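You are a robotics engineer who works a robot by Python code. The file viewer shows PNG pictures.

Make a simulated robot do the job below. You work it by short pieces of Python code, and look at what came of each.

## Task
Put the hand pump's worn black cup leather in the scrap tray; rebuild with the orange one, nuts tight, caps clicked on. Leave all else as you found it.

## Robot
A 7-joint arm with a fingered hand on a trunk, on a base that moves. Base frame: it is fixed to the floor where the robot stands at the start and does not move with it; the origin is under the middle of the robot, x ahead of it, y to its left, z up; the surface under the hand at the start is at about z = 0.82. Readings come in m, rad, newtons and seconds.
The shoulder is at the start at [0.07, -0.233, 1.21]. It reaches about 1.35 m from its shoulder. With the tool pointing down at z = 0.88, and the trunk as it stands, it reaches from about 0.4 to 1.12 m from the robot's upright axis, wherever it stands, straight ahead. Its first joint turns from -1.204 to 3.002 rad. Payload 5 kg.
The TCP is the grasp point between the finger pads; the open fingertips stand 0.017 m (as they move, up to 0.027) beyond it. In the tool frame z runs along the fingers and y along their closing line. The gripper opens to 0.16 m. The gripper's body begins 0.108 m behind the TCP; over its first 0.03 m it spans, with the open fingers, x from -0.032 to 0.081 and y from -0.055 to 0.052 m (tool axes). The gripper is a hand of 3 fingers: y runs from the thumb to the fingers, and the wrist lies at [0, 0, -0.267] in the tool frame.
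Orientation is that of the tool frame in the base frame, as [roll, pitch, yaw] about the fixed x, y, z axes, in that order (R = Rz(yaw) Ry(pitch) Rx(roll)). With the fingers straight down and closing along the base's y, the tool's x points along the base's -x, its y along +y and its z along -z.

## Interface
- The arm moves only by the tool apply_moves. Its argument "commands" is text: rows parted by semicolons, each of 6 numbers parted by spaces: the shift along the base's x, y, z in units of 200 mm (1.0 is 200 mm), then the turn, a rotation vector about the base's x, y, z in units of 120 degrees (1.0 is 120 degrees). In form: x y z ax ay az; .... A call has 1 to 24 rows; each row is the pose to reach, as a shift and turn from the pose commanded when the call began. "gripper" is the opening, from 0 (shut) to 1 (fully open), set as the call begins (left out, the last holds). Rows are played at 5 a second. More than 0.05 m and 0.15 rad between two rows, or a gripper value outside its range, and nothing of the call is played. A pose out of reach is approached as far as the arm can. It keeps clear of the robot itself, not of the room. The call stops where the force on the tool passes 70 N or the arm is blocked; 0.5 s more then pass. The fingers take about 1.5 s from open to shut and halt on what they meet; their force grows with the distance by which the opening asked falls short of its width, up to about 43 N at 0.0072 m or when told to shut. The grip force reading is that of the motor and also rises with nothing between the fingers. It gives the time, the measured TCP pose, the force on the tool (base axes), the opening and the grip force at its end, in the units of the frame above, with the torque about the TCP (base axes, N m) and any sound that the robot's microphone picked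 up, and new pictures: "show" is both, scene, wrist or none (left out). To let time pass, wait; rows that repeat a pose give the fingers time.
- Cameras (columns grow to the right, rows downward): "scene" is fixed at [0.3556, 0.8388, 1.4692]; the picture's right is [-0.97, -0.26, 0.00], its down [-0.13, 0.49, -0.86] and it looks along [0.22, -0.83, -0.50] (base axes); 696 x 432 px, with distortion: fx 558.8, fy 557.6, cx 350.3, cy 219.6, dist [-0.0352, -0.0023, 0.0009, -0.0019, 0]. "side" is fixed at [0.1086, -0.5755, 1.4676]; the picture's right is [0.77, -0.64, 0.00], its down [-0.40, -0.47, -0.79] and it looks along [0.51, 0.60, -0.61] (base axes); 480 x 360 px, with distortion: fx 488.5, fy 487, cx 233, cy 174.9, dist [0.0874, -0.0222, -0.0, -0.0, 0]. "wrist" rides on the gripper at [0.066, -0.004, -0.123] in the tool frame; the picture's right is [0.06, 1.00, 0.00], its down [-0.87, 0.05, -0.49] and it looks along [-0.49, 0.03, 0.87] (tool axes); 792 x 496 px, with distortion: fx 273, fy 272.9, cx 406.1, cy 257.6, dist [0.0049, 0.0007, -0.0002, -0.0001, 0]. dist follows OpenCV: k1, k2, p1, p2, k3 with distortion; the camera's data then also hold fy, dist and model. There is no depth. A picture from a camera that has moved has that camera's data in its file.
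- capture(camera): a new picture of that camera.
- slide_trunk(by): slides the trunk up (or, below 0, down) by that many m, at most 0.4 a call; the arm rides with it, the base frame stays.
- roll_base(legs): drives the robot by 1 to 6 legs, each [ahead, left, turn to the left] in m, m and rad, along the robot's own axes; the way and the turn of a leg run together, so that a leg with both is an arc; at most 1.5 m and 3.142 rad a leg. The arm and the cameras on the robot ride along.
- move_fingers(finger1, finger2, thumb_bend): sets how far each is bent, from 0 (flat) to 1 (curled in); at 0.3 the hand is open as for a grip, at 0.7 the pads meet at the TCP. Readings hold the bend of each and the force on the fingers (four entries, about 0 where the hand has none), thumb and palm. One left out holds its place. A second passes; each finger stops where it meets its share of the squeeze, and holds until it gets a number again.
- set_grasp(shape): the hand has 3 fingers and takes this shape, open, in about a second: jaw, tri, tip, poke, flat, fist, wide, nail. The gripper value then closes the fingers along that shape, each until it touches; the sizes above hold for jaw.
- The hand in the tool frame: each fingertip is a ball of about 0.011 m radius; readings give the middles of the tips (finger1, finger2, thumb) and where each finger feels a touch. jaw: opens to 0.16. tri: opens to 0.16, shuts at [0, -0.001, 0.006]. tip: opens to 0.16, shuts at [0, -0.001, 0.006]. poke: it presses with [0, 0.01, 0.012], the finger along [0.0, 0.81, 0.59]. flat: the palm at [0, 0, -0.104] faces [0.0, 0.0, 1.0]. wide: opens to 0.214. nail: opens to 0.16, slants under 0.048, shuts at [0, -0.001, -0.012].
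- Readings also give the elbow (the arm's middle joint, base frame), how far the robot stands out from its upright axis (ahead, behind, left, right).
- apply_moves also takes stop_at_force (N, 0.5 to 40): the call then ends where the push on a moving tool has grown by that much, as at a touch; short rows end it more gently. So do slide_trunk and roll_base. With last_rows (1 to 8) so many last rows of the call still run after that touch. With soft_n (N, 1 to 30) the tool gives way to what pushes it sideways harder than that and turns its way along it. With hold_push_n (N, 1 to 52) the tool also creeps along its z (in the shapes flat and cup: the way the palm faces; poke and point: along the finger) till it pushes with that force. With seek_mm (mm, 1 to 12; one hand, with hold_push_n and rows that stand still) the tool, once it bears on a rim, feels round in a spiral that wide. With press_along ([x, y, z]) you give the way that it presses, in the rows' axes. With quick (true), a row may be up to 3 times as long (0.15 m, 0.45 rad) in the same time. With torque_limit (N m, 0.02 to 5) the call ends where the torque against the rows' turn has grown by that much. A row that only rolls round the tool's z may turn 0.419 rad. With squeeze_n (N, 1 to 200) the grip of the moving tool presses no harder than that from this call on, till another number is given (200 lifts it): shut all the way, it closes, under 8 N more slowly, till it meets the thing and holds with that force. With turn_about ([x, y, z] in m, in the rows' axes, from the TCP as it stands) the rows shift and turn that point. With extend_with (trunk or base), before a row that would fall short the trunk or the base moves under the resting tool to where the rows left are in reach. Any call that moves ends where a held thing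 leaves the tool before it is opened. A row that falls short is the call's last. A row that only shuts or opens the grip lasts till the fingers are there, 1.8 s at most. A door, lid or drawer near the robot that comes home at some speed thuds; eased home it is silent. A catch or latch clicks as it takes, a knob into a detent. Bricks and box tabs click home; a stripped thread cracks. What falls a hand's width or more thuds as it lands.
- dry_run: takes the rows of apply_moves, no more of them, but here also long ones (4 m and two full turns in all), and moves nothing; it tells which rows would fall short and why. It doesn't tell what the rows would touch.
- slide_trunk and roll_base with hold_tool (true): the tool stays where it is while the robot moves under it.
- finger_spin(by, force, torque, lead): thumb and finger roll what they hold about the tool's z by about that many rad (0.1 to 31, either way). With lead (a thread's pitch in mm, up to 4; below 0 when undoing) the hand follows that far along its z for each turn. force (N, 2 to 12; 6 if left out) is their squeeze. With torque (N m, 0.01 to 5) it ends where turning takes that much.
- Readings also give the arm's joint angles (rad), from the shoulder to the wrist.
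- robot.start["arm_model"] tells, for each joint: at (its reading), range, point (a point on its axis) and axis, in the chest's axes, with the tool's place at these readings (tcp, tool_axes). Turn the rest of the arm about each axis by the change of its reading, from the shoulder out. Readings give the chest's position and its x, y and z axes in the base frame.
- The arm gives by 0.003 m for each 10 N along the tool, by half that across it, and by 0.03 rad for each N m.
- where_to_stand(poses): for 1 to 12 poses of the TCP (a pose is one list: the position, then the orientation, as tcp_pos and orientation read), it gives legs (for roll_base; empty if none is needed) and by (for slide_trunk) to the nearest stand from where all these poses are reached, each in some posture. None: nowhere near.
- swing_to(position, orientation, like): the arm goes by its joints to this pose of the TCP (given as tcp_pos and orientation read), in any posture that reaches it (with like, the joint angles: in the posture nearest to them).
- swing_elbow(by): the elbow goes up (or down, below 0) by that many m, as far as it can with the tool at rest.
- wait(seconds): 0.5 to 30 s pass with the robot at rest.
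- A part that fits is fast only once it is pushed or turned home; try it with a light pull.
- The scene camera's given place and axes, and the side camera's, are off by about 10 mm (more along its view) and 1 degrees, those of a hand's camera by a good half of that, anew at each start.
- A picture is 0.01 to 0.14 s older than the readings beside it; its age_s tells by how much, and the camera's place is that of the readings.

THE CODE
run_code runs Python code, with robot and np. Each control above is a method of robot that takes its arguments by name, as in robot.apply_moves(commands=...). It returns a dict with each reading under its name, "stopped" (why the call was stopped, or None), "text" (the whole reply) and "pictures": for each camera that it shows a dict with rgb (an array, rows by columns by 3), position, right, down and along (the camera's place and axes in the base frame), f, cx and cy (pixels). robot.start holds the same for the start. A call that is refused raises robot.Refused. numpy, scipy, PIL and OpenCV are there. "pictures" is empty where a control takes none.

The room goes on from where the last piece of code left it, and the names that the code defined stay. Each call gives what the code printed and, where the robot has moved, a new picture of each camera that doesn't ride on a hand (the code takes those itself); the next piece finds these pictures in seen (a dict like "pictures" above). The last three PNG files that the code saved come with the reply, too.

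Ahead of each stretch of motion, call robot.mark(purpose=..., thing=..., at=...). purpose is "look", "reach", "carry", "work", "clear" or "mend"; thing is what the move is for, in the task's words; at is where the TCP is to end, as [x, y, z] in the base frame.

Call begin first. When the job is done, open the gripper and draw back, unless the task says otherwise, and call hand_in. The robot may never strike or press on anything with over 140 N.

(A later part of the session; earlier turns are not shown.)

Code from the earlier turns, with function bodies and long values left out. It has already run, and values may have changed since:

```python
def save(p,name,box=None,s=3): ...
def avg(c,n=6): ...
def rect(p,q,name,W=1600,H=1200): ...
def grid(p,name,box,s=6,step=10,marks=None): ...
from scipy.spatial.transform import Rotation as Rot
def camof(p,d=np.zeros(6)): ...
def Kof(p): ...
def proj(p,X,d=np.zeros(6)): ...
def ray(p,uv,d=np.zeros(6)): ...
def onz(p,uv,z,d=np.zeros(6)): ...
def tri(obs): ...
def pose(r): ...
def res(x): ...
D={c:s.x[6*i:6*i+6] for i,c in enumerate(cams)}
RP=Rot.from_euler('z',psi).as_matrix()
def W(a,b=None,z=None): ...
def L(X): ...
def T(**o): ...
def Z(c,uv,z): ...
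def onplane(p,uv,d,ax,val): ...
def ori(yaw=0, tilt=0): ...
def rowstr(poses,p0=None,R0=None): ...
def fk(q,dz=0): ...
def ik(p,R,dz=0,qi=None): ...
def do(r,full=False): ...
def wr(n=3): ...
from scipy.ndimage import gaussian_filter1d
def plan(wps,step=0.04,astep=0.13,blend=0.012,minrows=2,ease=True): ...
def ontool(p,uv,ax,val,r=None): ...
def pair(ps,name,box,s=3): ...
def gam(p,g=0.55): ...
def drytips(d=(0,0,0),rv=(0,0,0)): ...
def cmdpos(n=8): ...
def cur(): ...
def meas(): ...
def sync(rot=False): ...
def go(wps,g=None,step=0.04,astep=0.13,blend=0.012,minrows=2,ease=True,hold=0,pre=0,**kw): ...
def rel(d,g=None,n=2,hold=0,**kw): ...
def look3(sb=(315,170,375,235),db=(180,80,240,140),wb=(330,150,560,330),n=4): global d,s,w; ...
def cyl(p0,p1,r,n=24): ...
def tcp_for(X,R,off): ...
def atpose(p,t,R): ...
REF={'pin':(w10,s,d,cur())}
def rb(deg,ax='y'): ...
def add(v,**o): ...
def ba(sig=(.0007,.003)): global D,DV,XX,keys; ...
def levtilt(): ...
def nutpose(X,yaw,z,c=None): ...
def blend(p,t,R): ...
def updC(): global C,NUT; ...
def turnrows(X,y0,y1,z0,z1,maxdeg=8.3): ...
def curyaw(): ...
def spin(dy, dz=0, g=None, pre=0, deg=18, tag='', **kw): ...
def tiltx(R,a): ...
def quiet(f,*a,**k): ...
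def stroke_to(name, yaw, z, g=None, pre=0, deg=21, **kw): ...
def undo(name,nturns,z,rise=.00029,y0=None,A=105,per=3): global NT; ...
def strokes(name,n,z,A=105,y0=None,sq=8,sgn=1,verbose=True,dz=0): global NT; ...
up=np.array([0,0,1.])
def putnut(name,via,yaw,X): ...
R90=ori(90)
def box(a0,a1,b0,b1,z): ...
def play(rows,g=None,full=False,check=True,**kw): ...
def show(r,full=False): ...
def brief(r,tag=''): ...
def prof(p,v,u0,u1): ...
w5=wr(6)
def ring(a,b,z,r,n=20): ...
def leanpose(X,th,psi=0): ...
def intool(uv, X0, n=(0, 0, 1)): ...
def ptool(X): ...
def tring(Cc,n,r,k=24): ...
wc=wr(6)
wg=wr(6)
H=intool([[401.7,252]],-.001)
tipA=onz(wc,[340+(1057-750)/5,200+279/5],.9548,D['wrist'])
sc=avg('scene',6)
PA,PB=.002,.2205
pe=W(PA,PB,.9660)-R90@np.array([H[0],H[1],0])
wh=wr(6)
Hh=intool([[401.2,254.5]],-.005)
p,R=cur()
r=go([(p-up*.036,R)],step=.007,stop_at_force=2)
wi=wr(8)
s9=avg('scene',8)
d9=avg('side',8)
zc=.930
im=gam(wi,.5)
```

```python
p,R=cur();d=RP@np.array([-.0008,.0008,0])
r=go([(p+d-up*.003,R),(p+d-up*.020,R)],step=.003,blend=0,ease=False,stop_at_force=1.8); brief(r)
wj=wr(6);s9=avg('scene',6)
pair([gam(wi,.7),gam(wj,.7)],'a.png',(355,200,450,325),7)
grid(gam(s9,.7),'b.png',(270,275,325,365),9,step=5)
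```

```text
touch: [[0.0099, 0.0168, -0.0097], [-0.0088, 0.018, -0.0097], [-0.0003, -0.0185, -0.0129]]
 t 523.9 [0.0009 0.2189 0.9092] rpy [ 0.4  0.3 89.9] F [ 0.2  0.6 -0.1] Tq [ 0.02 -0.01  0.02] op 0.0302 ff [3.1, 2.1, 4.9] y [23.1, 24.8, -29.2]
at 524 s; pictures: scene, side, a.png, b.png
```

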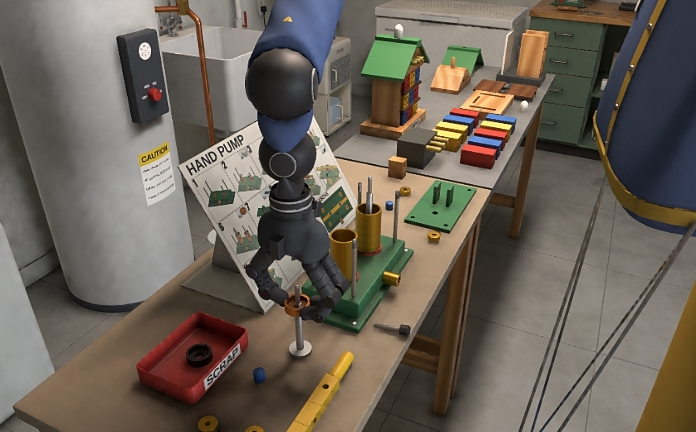

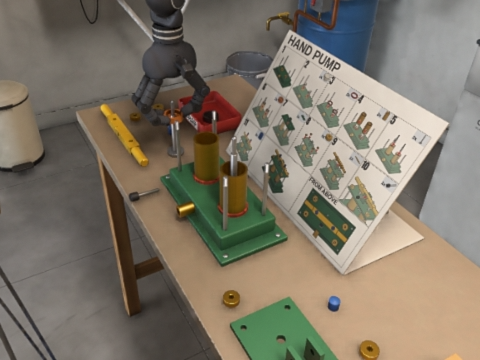

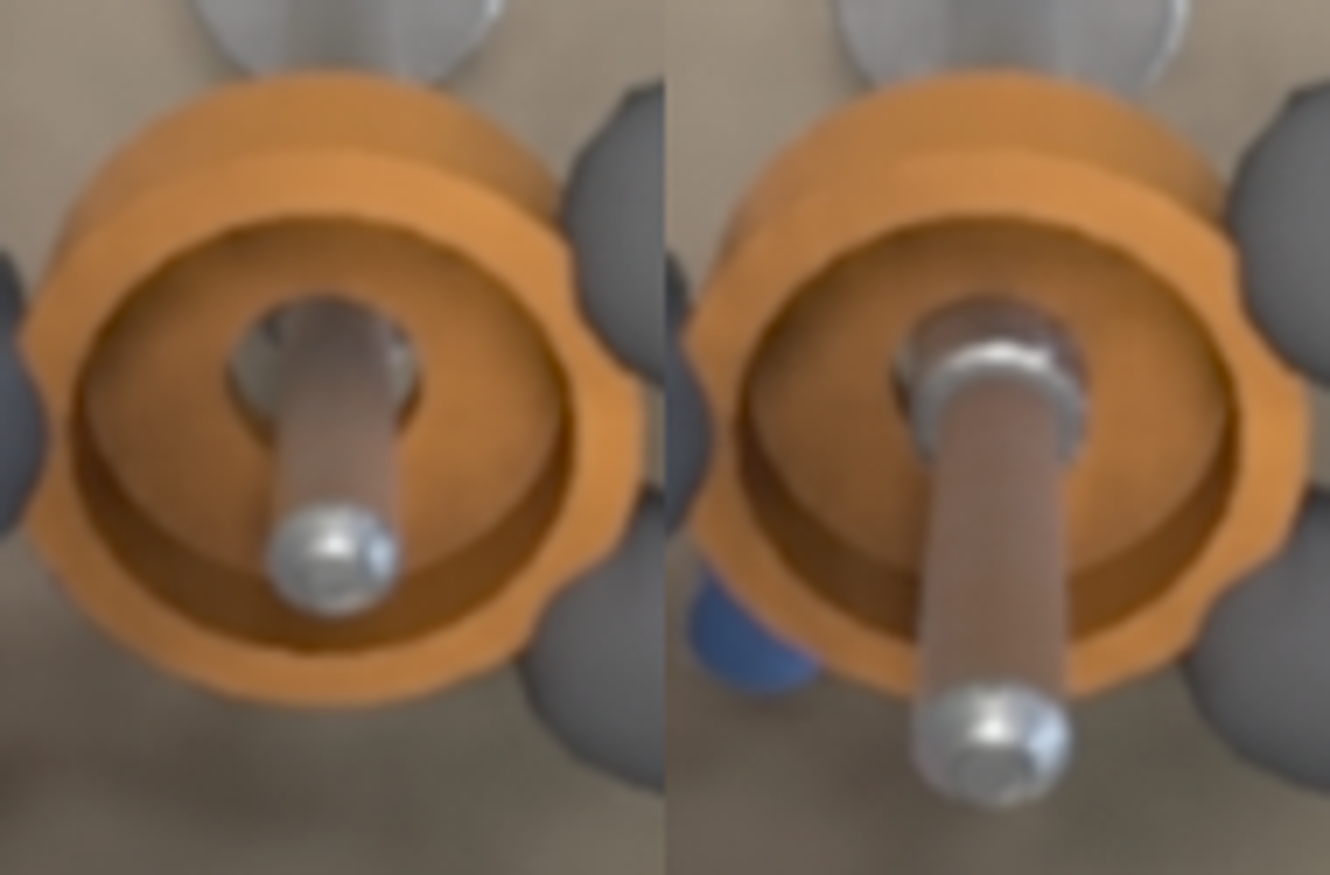

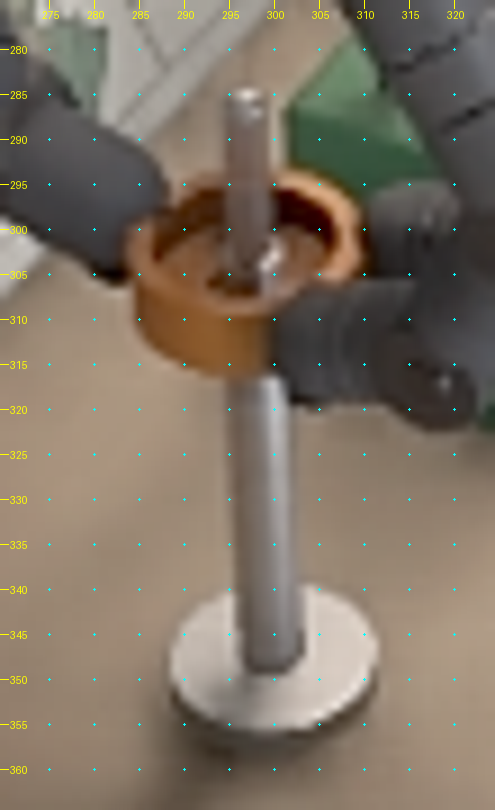

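```python
p,R=cur();pe=p+RP@np.array([-.0004,0,0]);pe[2]=.8595
r=go([(pe,R)],step=.009); brief(r)
robot.mark(purpose='clear',thing='orange cup leather',at=[float(x) for x in W(.001,.2115,.916)])
r=go([(W(.001,.2185,.90),R),(W(.001,.2115,.918),R)],g=.045,pre=4,step=.02); brief(r)
wj=wr(6);s9=avg('scene',6);d9=avg('side',6)
grid(gam(wj,.7),'a.png',(340,160,470,330),6)
grid(gam(s9,.7),'b.png',(265,270,335,370),9,step=5)
grid(gam(d9,.7),'c.png',(140,90,210,170),9,step=5)
```

```text
touch: [[0.0098, 0.0171, -0.0093], [-0.0083, 0.0182, -0.0084], [0.0005, -0.0186, -0.0132]]
 t 525.9 [0.001  0.2183 0.8607] rpy [ 0.4  0.3 89.9] F [ 0.2 -0.6  0.9] Tq [-0.01  0.01  0.  ] op 0.0302 ff [3.1, 2.0, 4.9] y [23.1, 24.8, -29.2]  
 t 528.7 [0.0011 0.2134 0.9189] rpy [ 0.4  0.2 89.9] F [-0.2  0.2 -0.6] Tq [0.01 0.02 0.01] op 0.0474 ff [0.1, 0.0, 0.0] y [32.8, 33.0, -35.2]
at 529 s; pictures: scene, side, a.png, b.png, c.png
```

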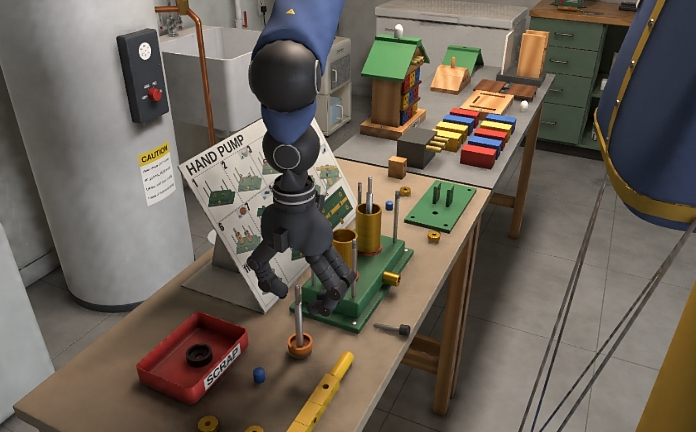

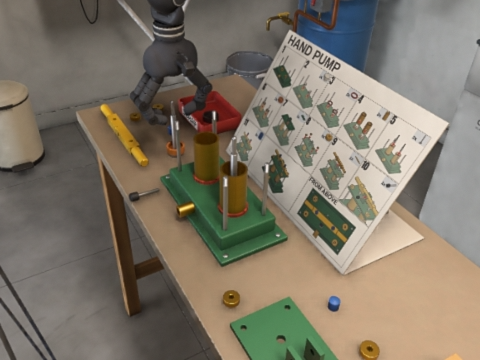

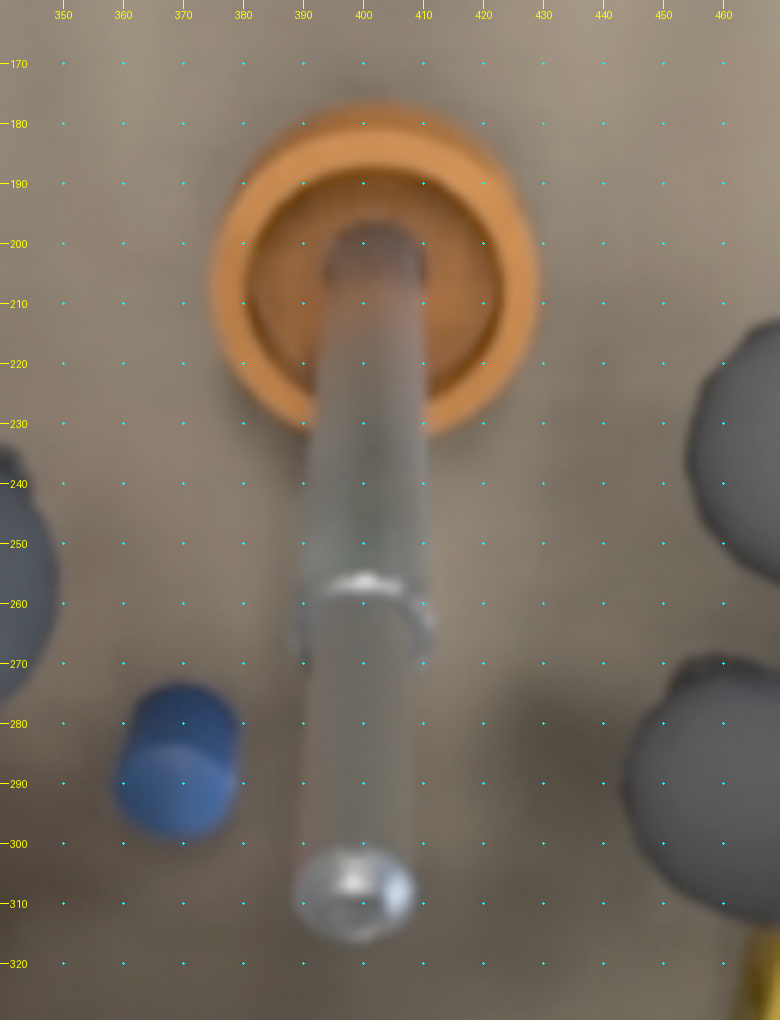

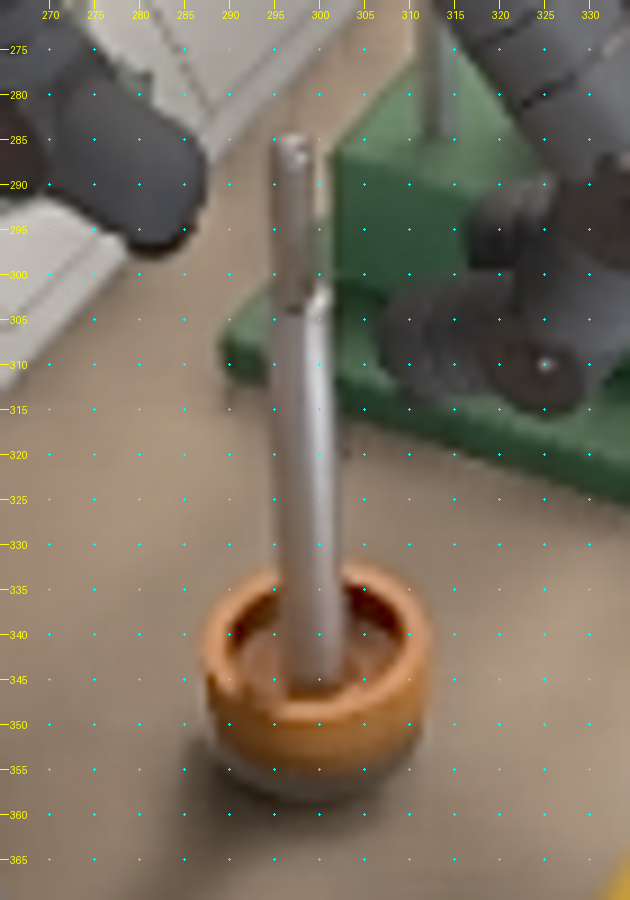

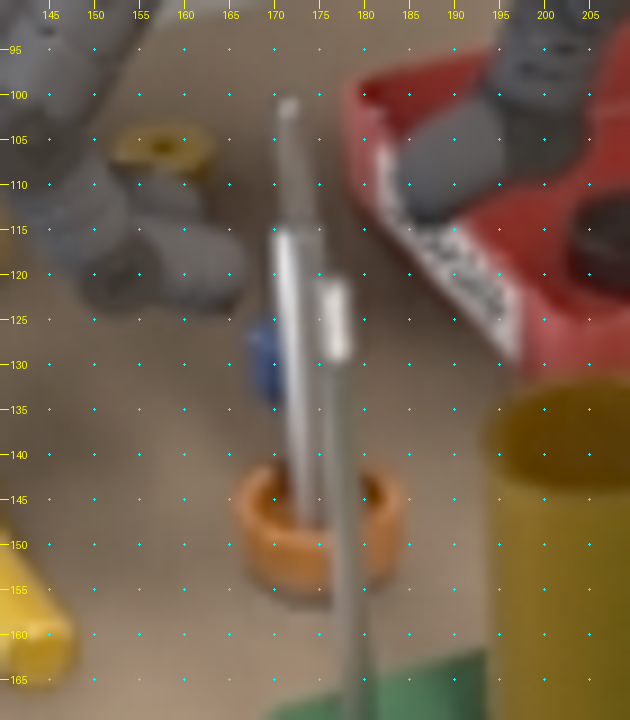

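```python
robot.mark(purpose='reach',thing='left piston rod',at=[float(x) for x in W(.0012,.2113,.916)])
r=do(robot.set_grasp(shape='tip')); brief(r)
r=go([(W(.0012,.2113,.9161),R90)],g=.018,hold=5,squeeze_n=10); brief(r)
wj=wr(6)
pair([gam(w5,.6),gam(wj,.6),gam(REF['piston_out'][0],.6)],'a.png',(365,175,450,330),6)
```

```text
t 529.6 [0.0009 0.2132 0.9186] rpy [ 0.4  0.3 89.9] F [-0.4 -1.   1. ] Tq [ 0.02 -0.01  0.  ] op 0.1576 ff [0.1, 0.1, 0.0] y [87.3, 86.4, -91.6]  
    mean force: [-0.03, 0.37, -0.1]
 t 531.5 [0.0009 0.2113 0.9179] rpy [ 0.4  0.3 89.9] F [0.1 0.1 0.5] Tq [-0.05  0.03 -0.03] op 0.0511 ff [0.1, 0.1, 0.0] y [29.9, 29.8, -44.9]
at 532 s; pictures: scene, side, a.png
```

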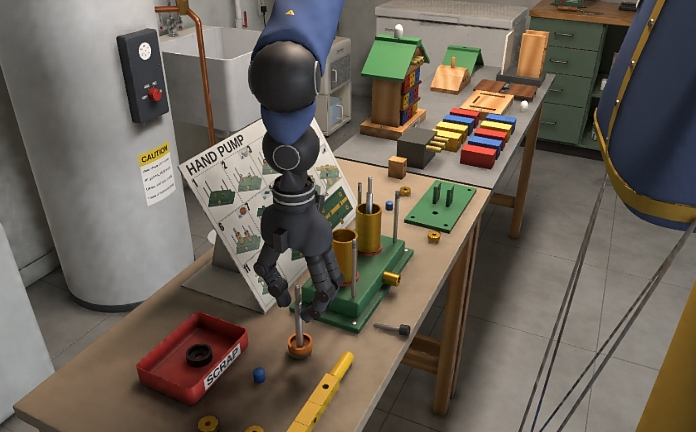

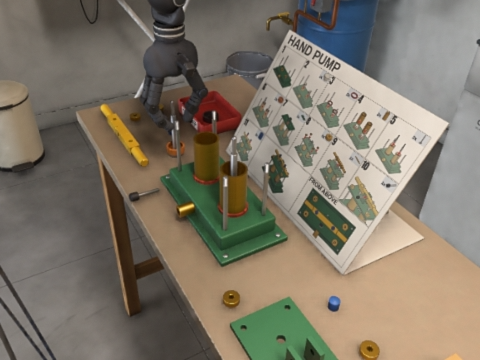

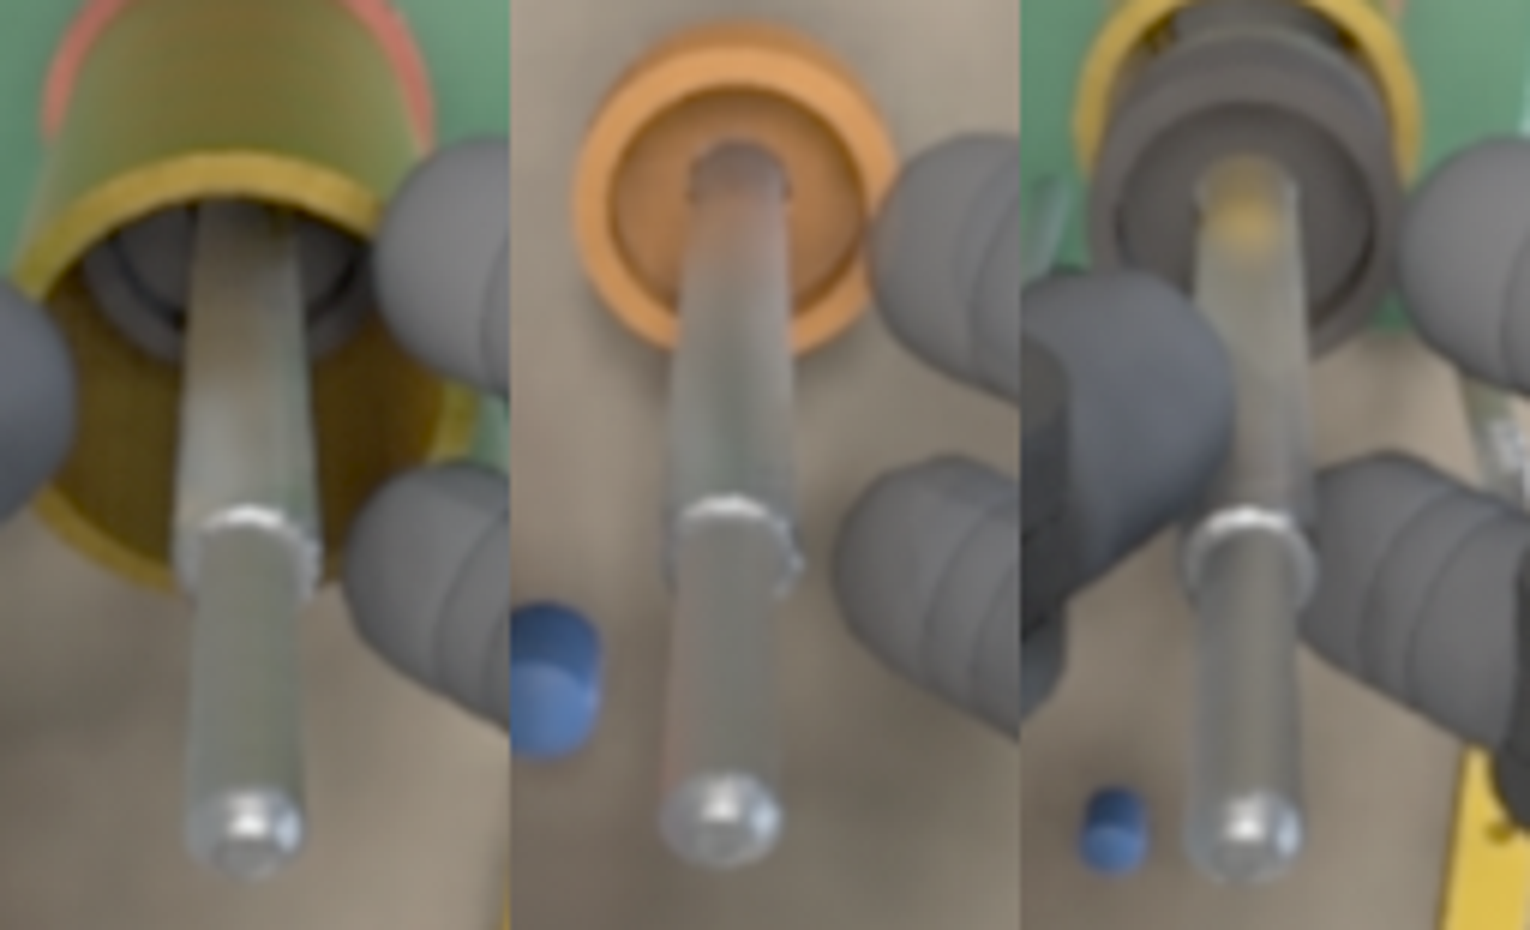

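```python
import time
time.sleep(.8)
t=robot.dry_run(commands='0 0 0 0 0 0')['text'];print(t)
import re
tips=np.array(eval(t.split('(base frame): ')[1]));p,R=cur();tt=(tips-p)@R;print(tt)
if tt[2,1]>-.023:
    r=do(robot.move_fingers(finger2=.712,thumb_bend=.706)); brief(r); print(r['bend'])
wk=wr(6)
pair([gam(wj,.6),gam(wk,.6),gam(REF['piston_out'][0],.6)],'a.png',(365,175,450,330),6)
```

```text
every row is in reach
fingertips at the last pose, as now bent (base frame): [[0.576, 0.185, 0.909], [0.581, 0.215, 0.909], [0.624, 0.191, 0.911]]
[[ 0.0153  0.0195  0.0071]
 [-0.0151  0.0202  0.0071]
 [ 0.0004 -0.0265  0.0051]]
at 532 s; pictures: scene, side, a.png
```

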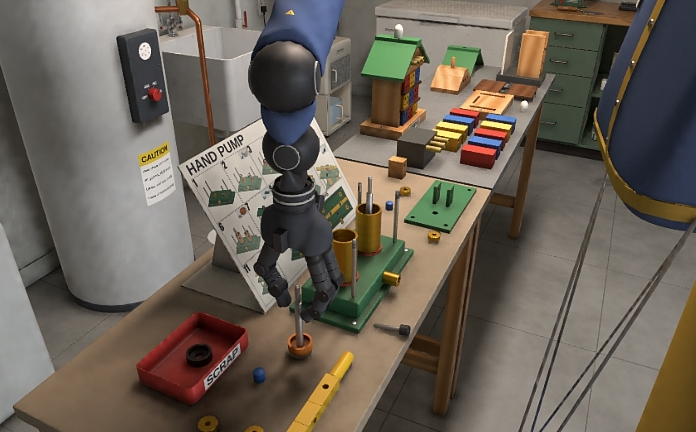

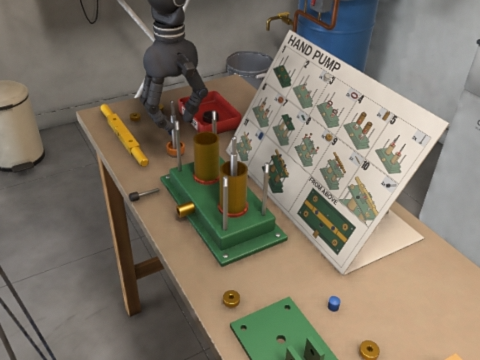

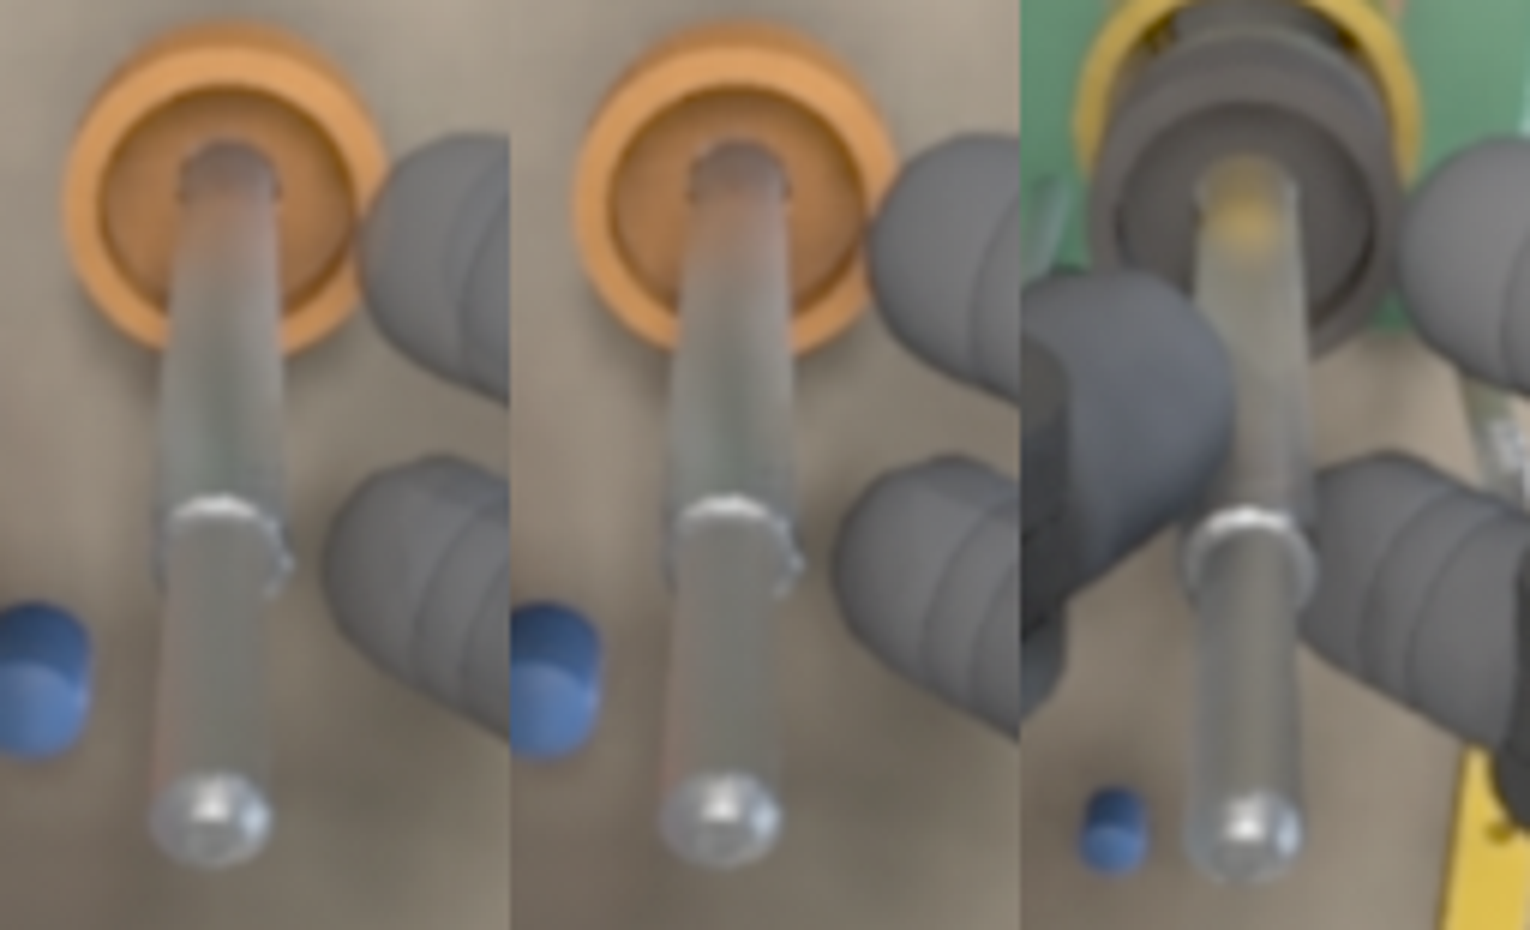

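```python
r=do(robot.move_fingers(finger2=.672,thumb_bend=.688)); brief(r); print(r['bend'])
wk0=wr(3)
r=do(robot.move_fingers(finger2=.712,thumb_bend=.708)); brief(r); print(r['bend'])
wk=wr(6)
pair([gam(wk0,.6),gam(wk,.6),gam(REF['piston_out'][0],.6)],'a.png',(365,175,450,330),6)
```

```text
mean force: [0.1, 0.06, -0.07]
 t 533.0 [0.0009 0.2113 0.9179] rpy [ 0.4  0.3 89.9] F [ 0.5 -0.7  0.1] Tq [ 0.01 -0.01 -0.03] op 0.0193 ff [0.0, 0.0, 0.0] y [14.6, 16.9, -16.1]  
[0.68, 0.67, 0.68]
    mean force: [0.18, -0.07, 0.23]
    touch: [-, [-0.0105, 0.0062, 0.0075], [-0.0054, -0.0033, 0.0055]]
 t 534.0 [0.0009 0.2113 0.9179] rpy [ 0.4  0.3 89.9] F [-0.4  0.2  0.1] Tq [0.   0.   0.01] op 0.0156 ff [0.0, 6.0, 6.1] y [14.6, 13.4, -11.8]  
[0.68, 0.68, 0.7]
at 534 s; pictures: scene, side, a.png
```

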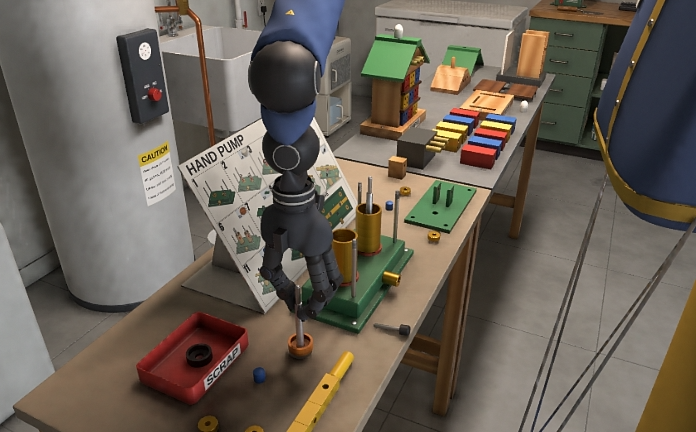

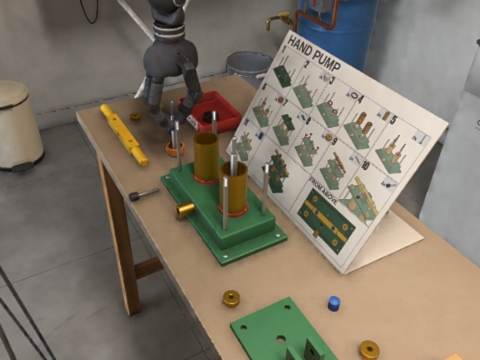

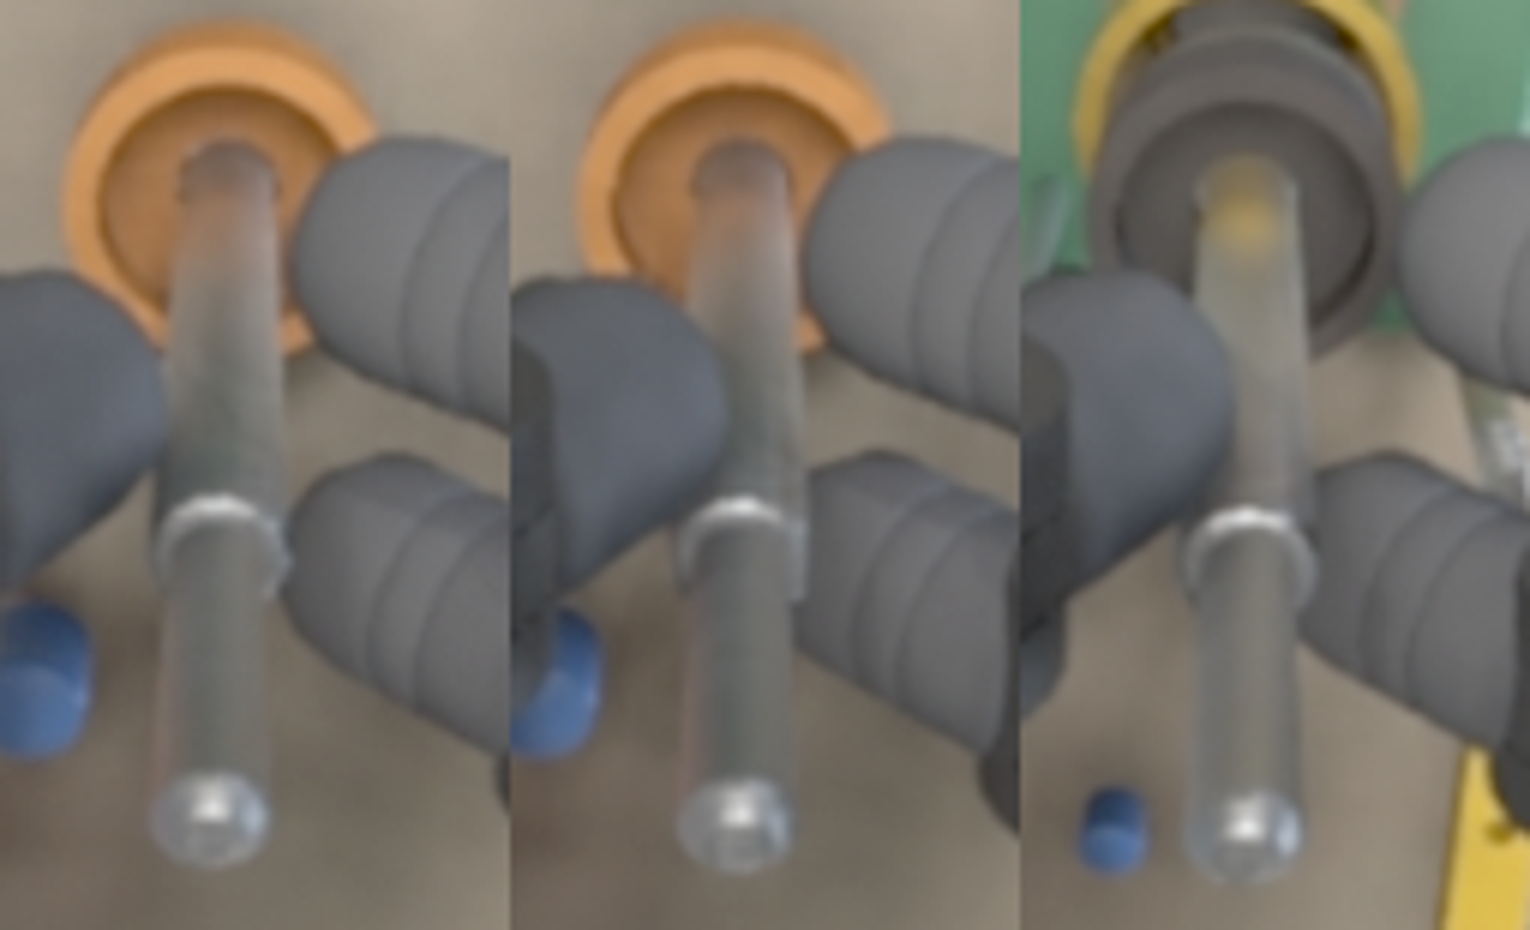

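```python
print(L(REF['piston_out'][4][0]))
robot.mark(purpose='carry',thing='left piston with the orange cup leather',at=[float(x) for x in W(.0012,.0485,.984)])
r=rel([0,0,.012],n=2); brief(r)
wl=wr(3)
assert not r['stopped'] and r['finger forces'][1]>4
r=go([(W(.0012,.209,1.0),R90),(W(.0012,.17,1.07),R90),(W(.0012,.07,1.075),R90),(W(.0012,.049,1.072),R90),(W(.0012,.0485,1.064),R90)],step=.024,blend=.012,hold=2); brief(r)
wm=wr(8);s9=avg('scene',8);d9=avg('side',8)
pair([gam(wl,.6),gam(wm,.6),gam(REF['piston_out'][0],.6)],'a.png',(365,150,450,330),5.5)
pair([gam(s9,.7),gam(REF['piston_out'][1],.7)],'b.png',(320,195,370,255),14)
pair([gam(d9,.7),gam(REF['piston_out'][2],.7)],'c.png',(183,100,230,155),14)
```

```text
[0.0012 0.0475 1.0698]
    touch: [-, [-0.0121, 0.0073, 0.0055], [-0.005, -0.003, 0.0046]]
 t 534.9 [0.0031 0.2108 0.928 ] rpy [ 0.4  0.3 89.9] F [-0.4 -0.2 -1.7] Tq [-0.03 -0.01  0.02] op 0.0155 ff [0.0, 6.5, 6.4] y [14.6, 13.4, -11.8]  
    mean force: [0.2, 0.33, -2.08]
    touch: [-, [-0.0125, 0.0078, 0.0063], [-0.0048, -0.0032, 0.0043]]
 t 538.1 [0.0023 0.0484 1.0642] rpy [ 0.4  0.3 89.9] F [-0.5  0.8 -1.4] Tq [-0.01 -0.02  0.  ] op 0.0154 ff [0.0, 6.5, 6.5] y [14.6, 13.4, -11.8]
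at 538 s; pictures: scene, side, a.png, b.png, c.png
```

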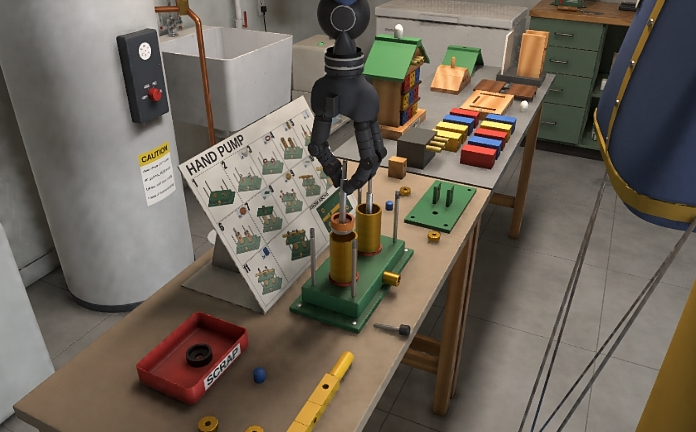

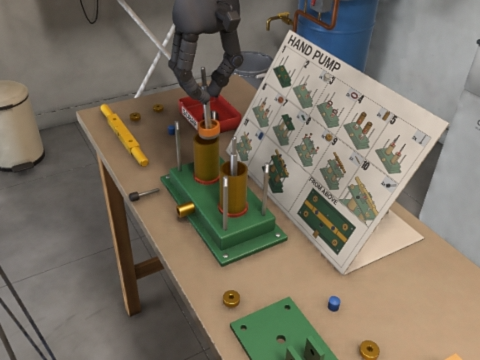

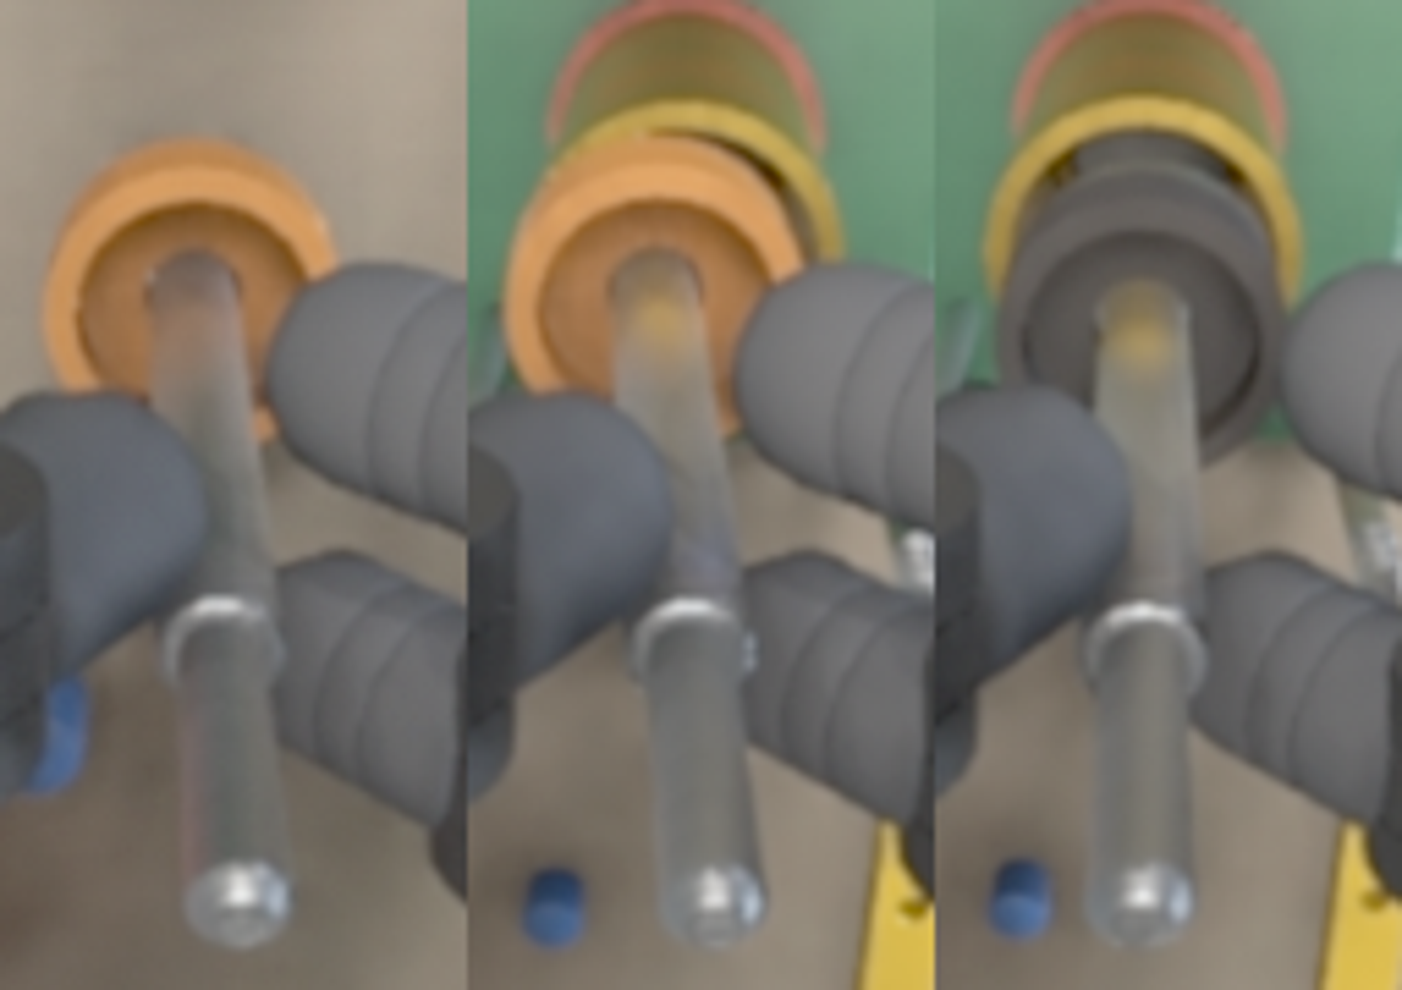

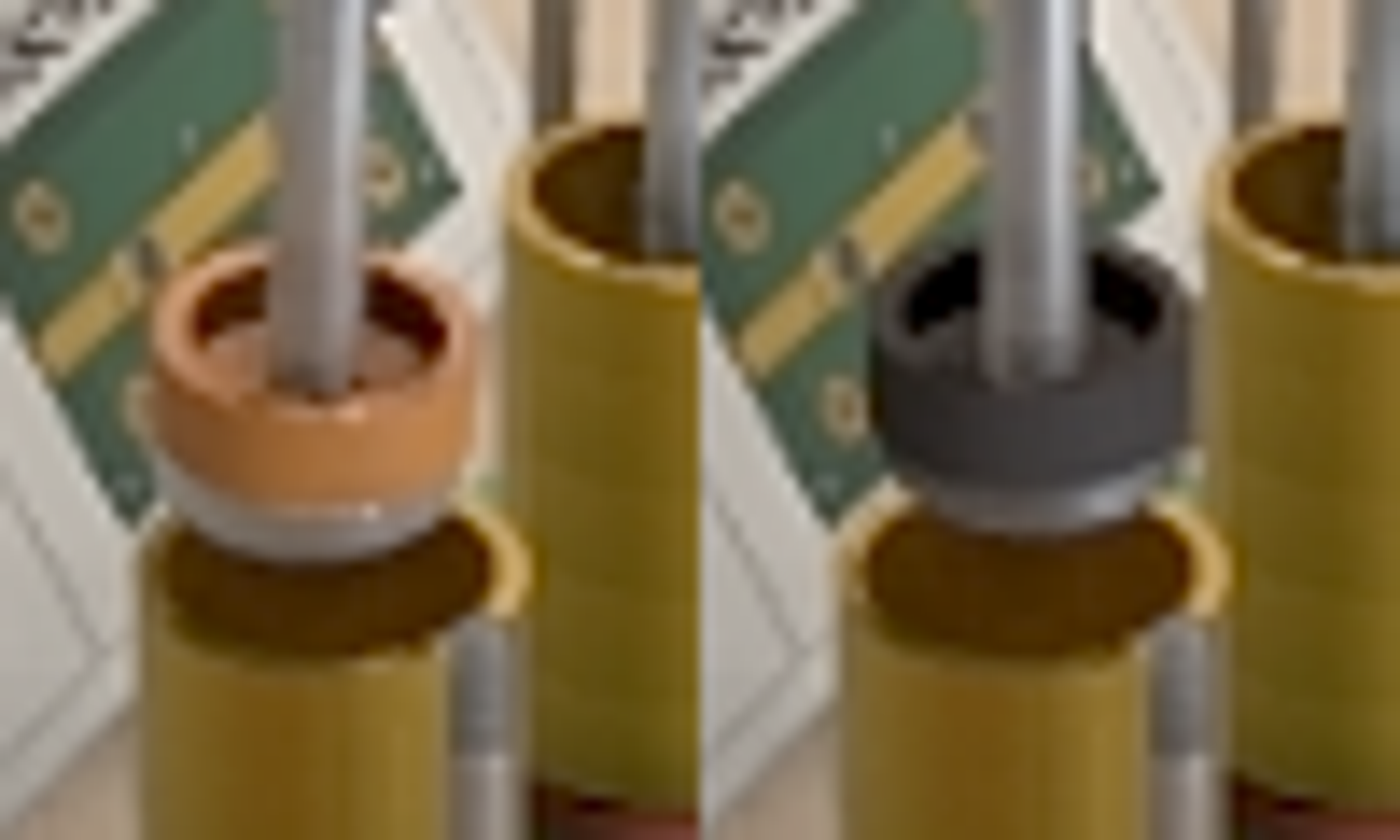

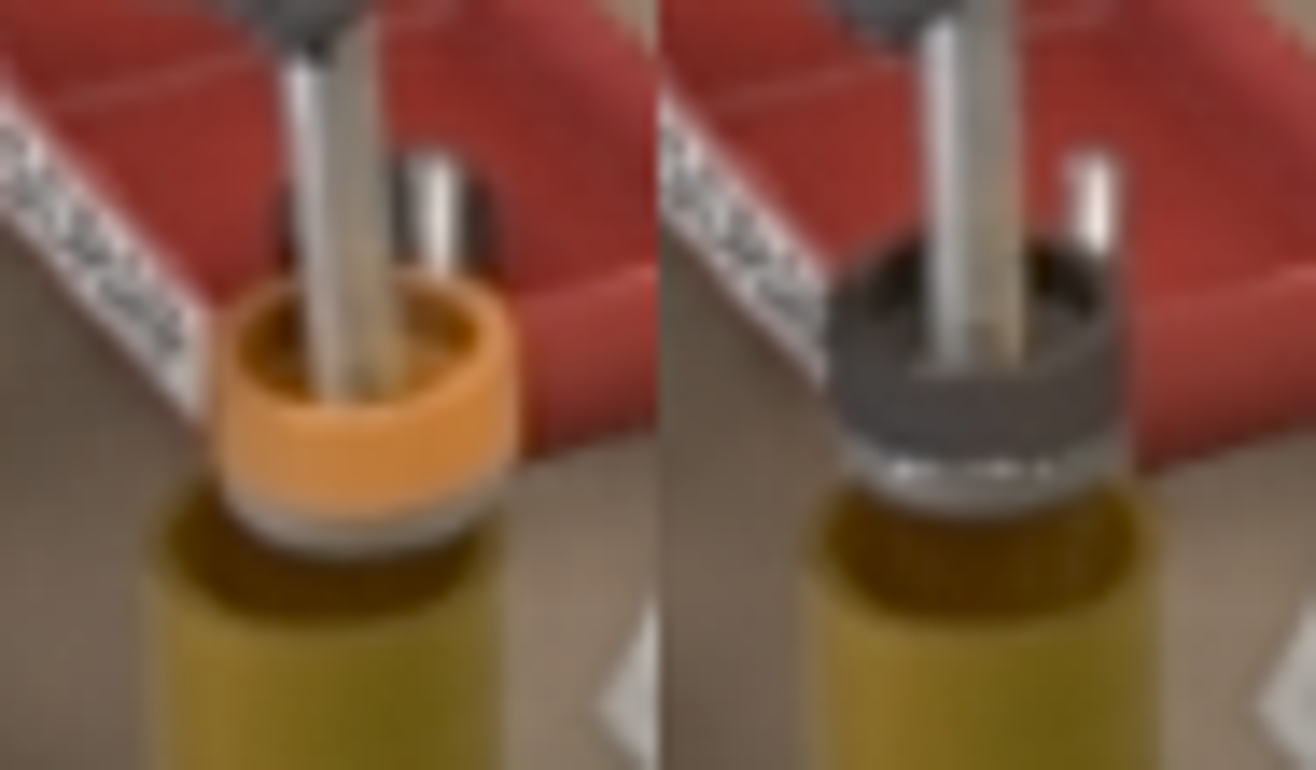

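```python
import cv2
def fitring(p,c0,rad,ang,sign=1,ch=None,w=3.5):
    # sub-pixel edge points of a near-round outline, searched along rays
    im=p['rgb'].astype(float);g=im@(np.array(ch) if ch is not None else np.ones(3)/3)
    from scipy.ndimage import map_coordinates
    out=[]
    for a in np.radians(ang):
        rr=np.arange(-w,w+.01,.1);d=np.array([np.cos(a),np.sin(a)]);r0=1/np.hypot(d[0]/rad[0],d[1]/rad[1])
        pts=np.array(c0)+np.outer(r0+rr,d);v=map_coordinates(g,[pts[:,1],pts[:,0]],order=3)
        gr=sign*np.gradient(gaussian_filter1d(v,4));out.append(pts[np.argmax(gr[3:-3])+3])
    return np.array(out)
def circ(P):
    A=np.c_[2*P[:,:2],np.ones(len(P))];x=np.linalg.lstsq(A,(P[:,:2]**2).sum(1),rcond=None)[0];r=np.sqrt(x[2]+x[0]**2+x[1]**2)
    return x[:2],r,np.std(np.hypot(*(P[:,:2]-x[:2]).T))
e1=fitring(wm,(399.3,207.5),(21.3,20.5),np.r_[150:330:10],1,w=3)   # inner edge of cup rim
e0=fitring(wj,(402.8,208.5),(21.3,20.5),np.r_[150:330:10],1,w=3)
eb=fitring(wm,(403.5,197),(29.8,29),np.r_[235:350:8],-1,ch=[1,0,-1],w=3)
print('cup now',circ(intool(e1,.077)),'cup standing',circ(intool(e0,.077)))
print('barrel',circ(intool(eb,1.064-.959)),intool(eb,1.064-.959)[[0,7,-1]])
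print('now',intool([[410,314.2]],-.0345),intool([[406.4,268.5]],-.0055))
print('standing',intool([[400,312]],-.0345),intool([[401.7,267.5]],-.0055))
grid(gam(wm,.7),'a.png',(365,155,440,235),12,step=5,marks=np.r_[e1,eb])
grid(gam(wj,.7),'b.png',(365,170,440,240),10,step=5,marks=e0)
```

```text
cup now (array([-0.0071, -0.0035]), np.float64(0.016675919042959956), np.float64(9.121299618946271e-05)) cup standing (array([-0.0091, -0.0011]), np.float64(0.016533328743883427), np.float64(6.274332074228797e-05))
barrel (array([-0.0088, -0.0003]), np.float64(0.02462080478414177), np.float64(8.80975500433957e-05)) [[ 0.0108 -0.0153  0.105 ]
 [ 0.015   0.0063  0.105 ]
 [-0.0006  0.0228  0.105 ]]
now [-0.0124  0.0042 -0.0345] [-0.0087  0.0023 -0.0055]
standing [-0.0115 -0.     -0.0345] [-0.0083 -0.0001 -0.0055]
at 538 s; pictures: a.png, b.png
```

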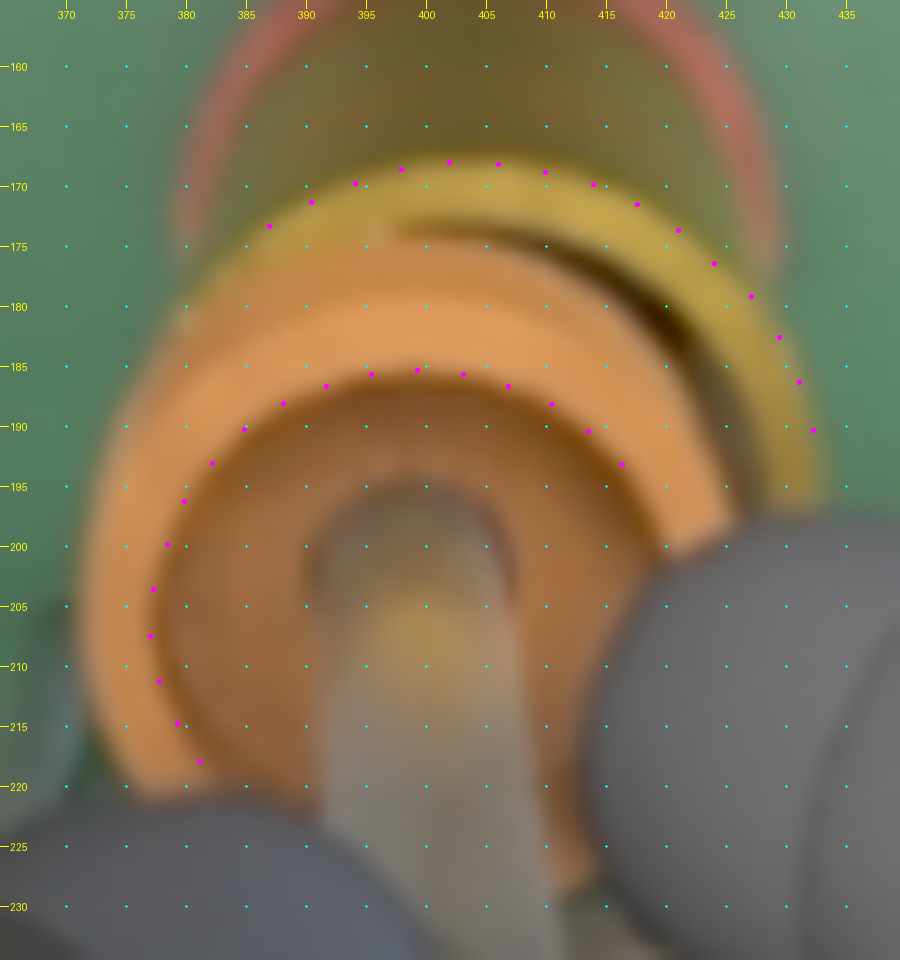

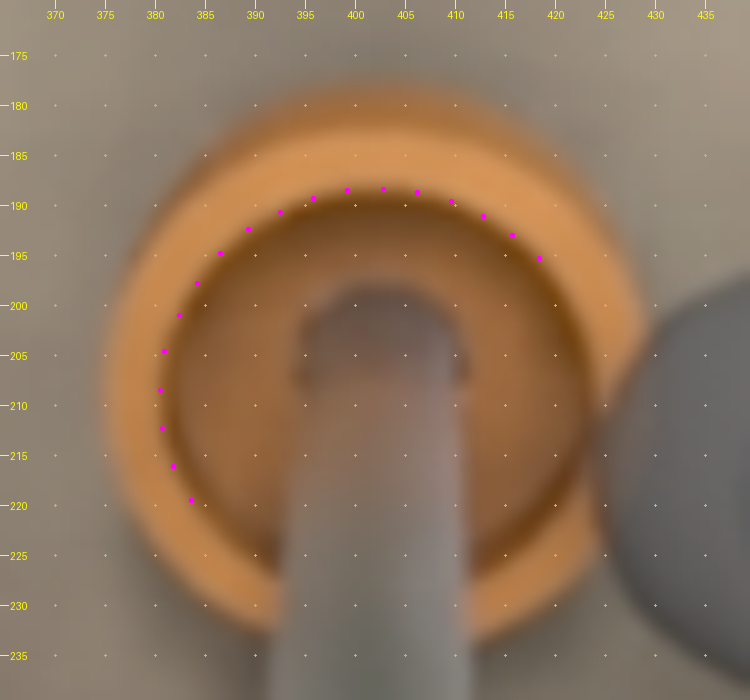

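```python
p,R=cur()
Cc=np.array([-.0071,-.0035,.077]);dv=np.array([.026,-.059,1]);dv/=np.linalg.norm(dv)
Q=Rot.align_vectors([[0,0,1]],[dv])[0].as_matrix()
Rn=R@Q;Xc=p+R@np.array([-.0086,.0001,.077])-up*.004
pn=Xc-Rn@Cc;print(L(pn))
r=go([(pn,Rn)],step=.004,astep=.025,hold=2); brief(r)
wm2=wr(8);s9=avg('scene',8);d9=avg('side',8)
def chk(w,zr):
    p,R=cur();n=R.T@up
    e1=fitring(w,(399.3,207.5),(21.3,20.5),np.r_[150:330:10],1,w=3)
    c1=circ(intool(e1,Cc,n)@R.T+p)
    cb=ptool(R.T@(np.r_[c1[0],zr]-p))[0]
    eb=fitring(w,cb,(30.3,29.5),np.r_[200:345:8],-1,ch=[1,0,-1],w=3.5)
    c2=circ(intool(eb,R.T@(np.r_[c1[0],zr]-p),n)@R.T+p)
    print('cup',L(np.r_[c1[0],0]),c1[1:],'barrel',L(np.r_[c2[0],0]),c2[1:])
    grid(gam(w,.7),'a.png',(360,155,440,235),11,step=5,marks=np.r_[e1,eb])
chk(wm2,.959)
pair([gam(s9,.7),gam(REF['piston_mouth'][1],.7)],'b.png',(320,175,370,255),12)
pair([gam(d9,.7),gam(REF['piston_mouth'][2],.7)],'c.png',(183,85,230,155),13)
```

```text
[0.0021 0.048  1.0599]
    mean force: [0.16, 0.09, -2.13]
    touch: [-, [-0.0121, 0.0075, 0.0062], [-0.0046, -0.0036, 0.0048]]
 t 539.6 [0.0027 0.0491 1.0601] rpy [ 3.8 -0.9 89.9] F [-0.5  1.1 -1.4] Tq [-0.02 -0.01  0.01] op 0.0154 ff [0.0, 6.5, 6.4] y [14.6, 13.4, -11.8]  
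cup [0.0015 0.0568 0.    ] (np.float64(0.01650317535913583), np.float64(9.378950765098953e-05)) barrel [0.0019 0.0568 0.    ] (np.float64(0.024714143900987133), np.float64(9.722808719699981e-05))
at 540 s; pictures: scene, side, a.png, b.png, c.png
```

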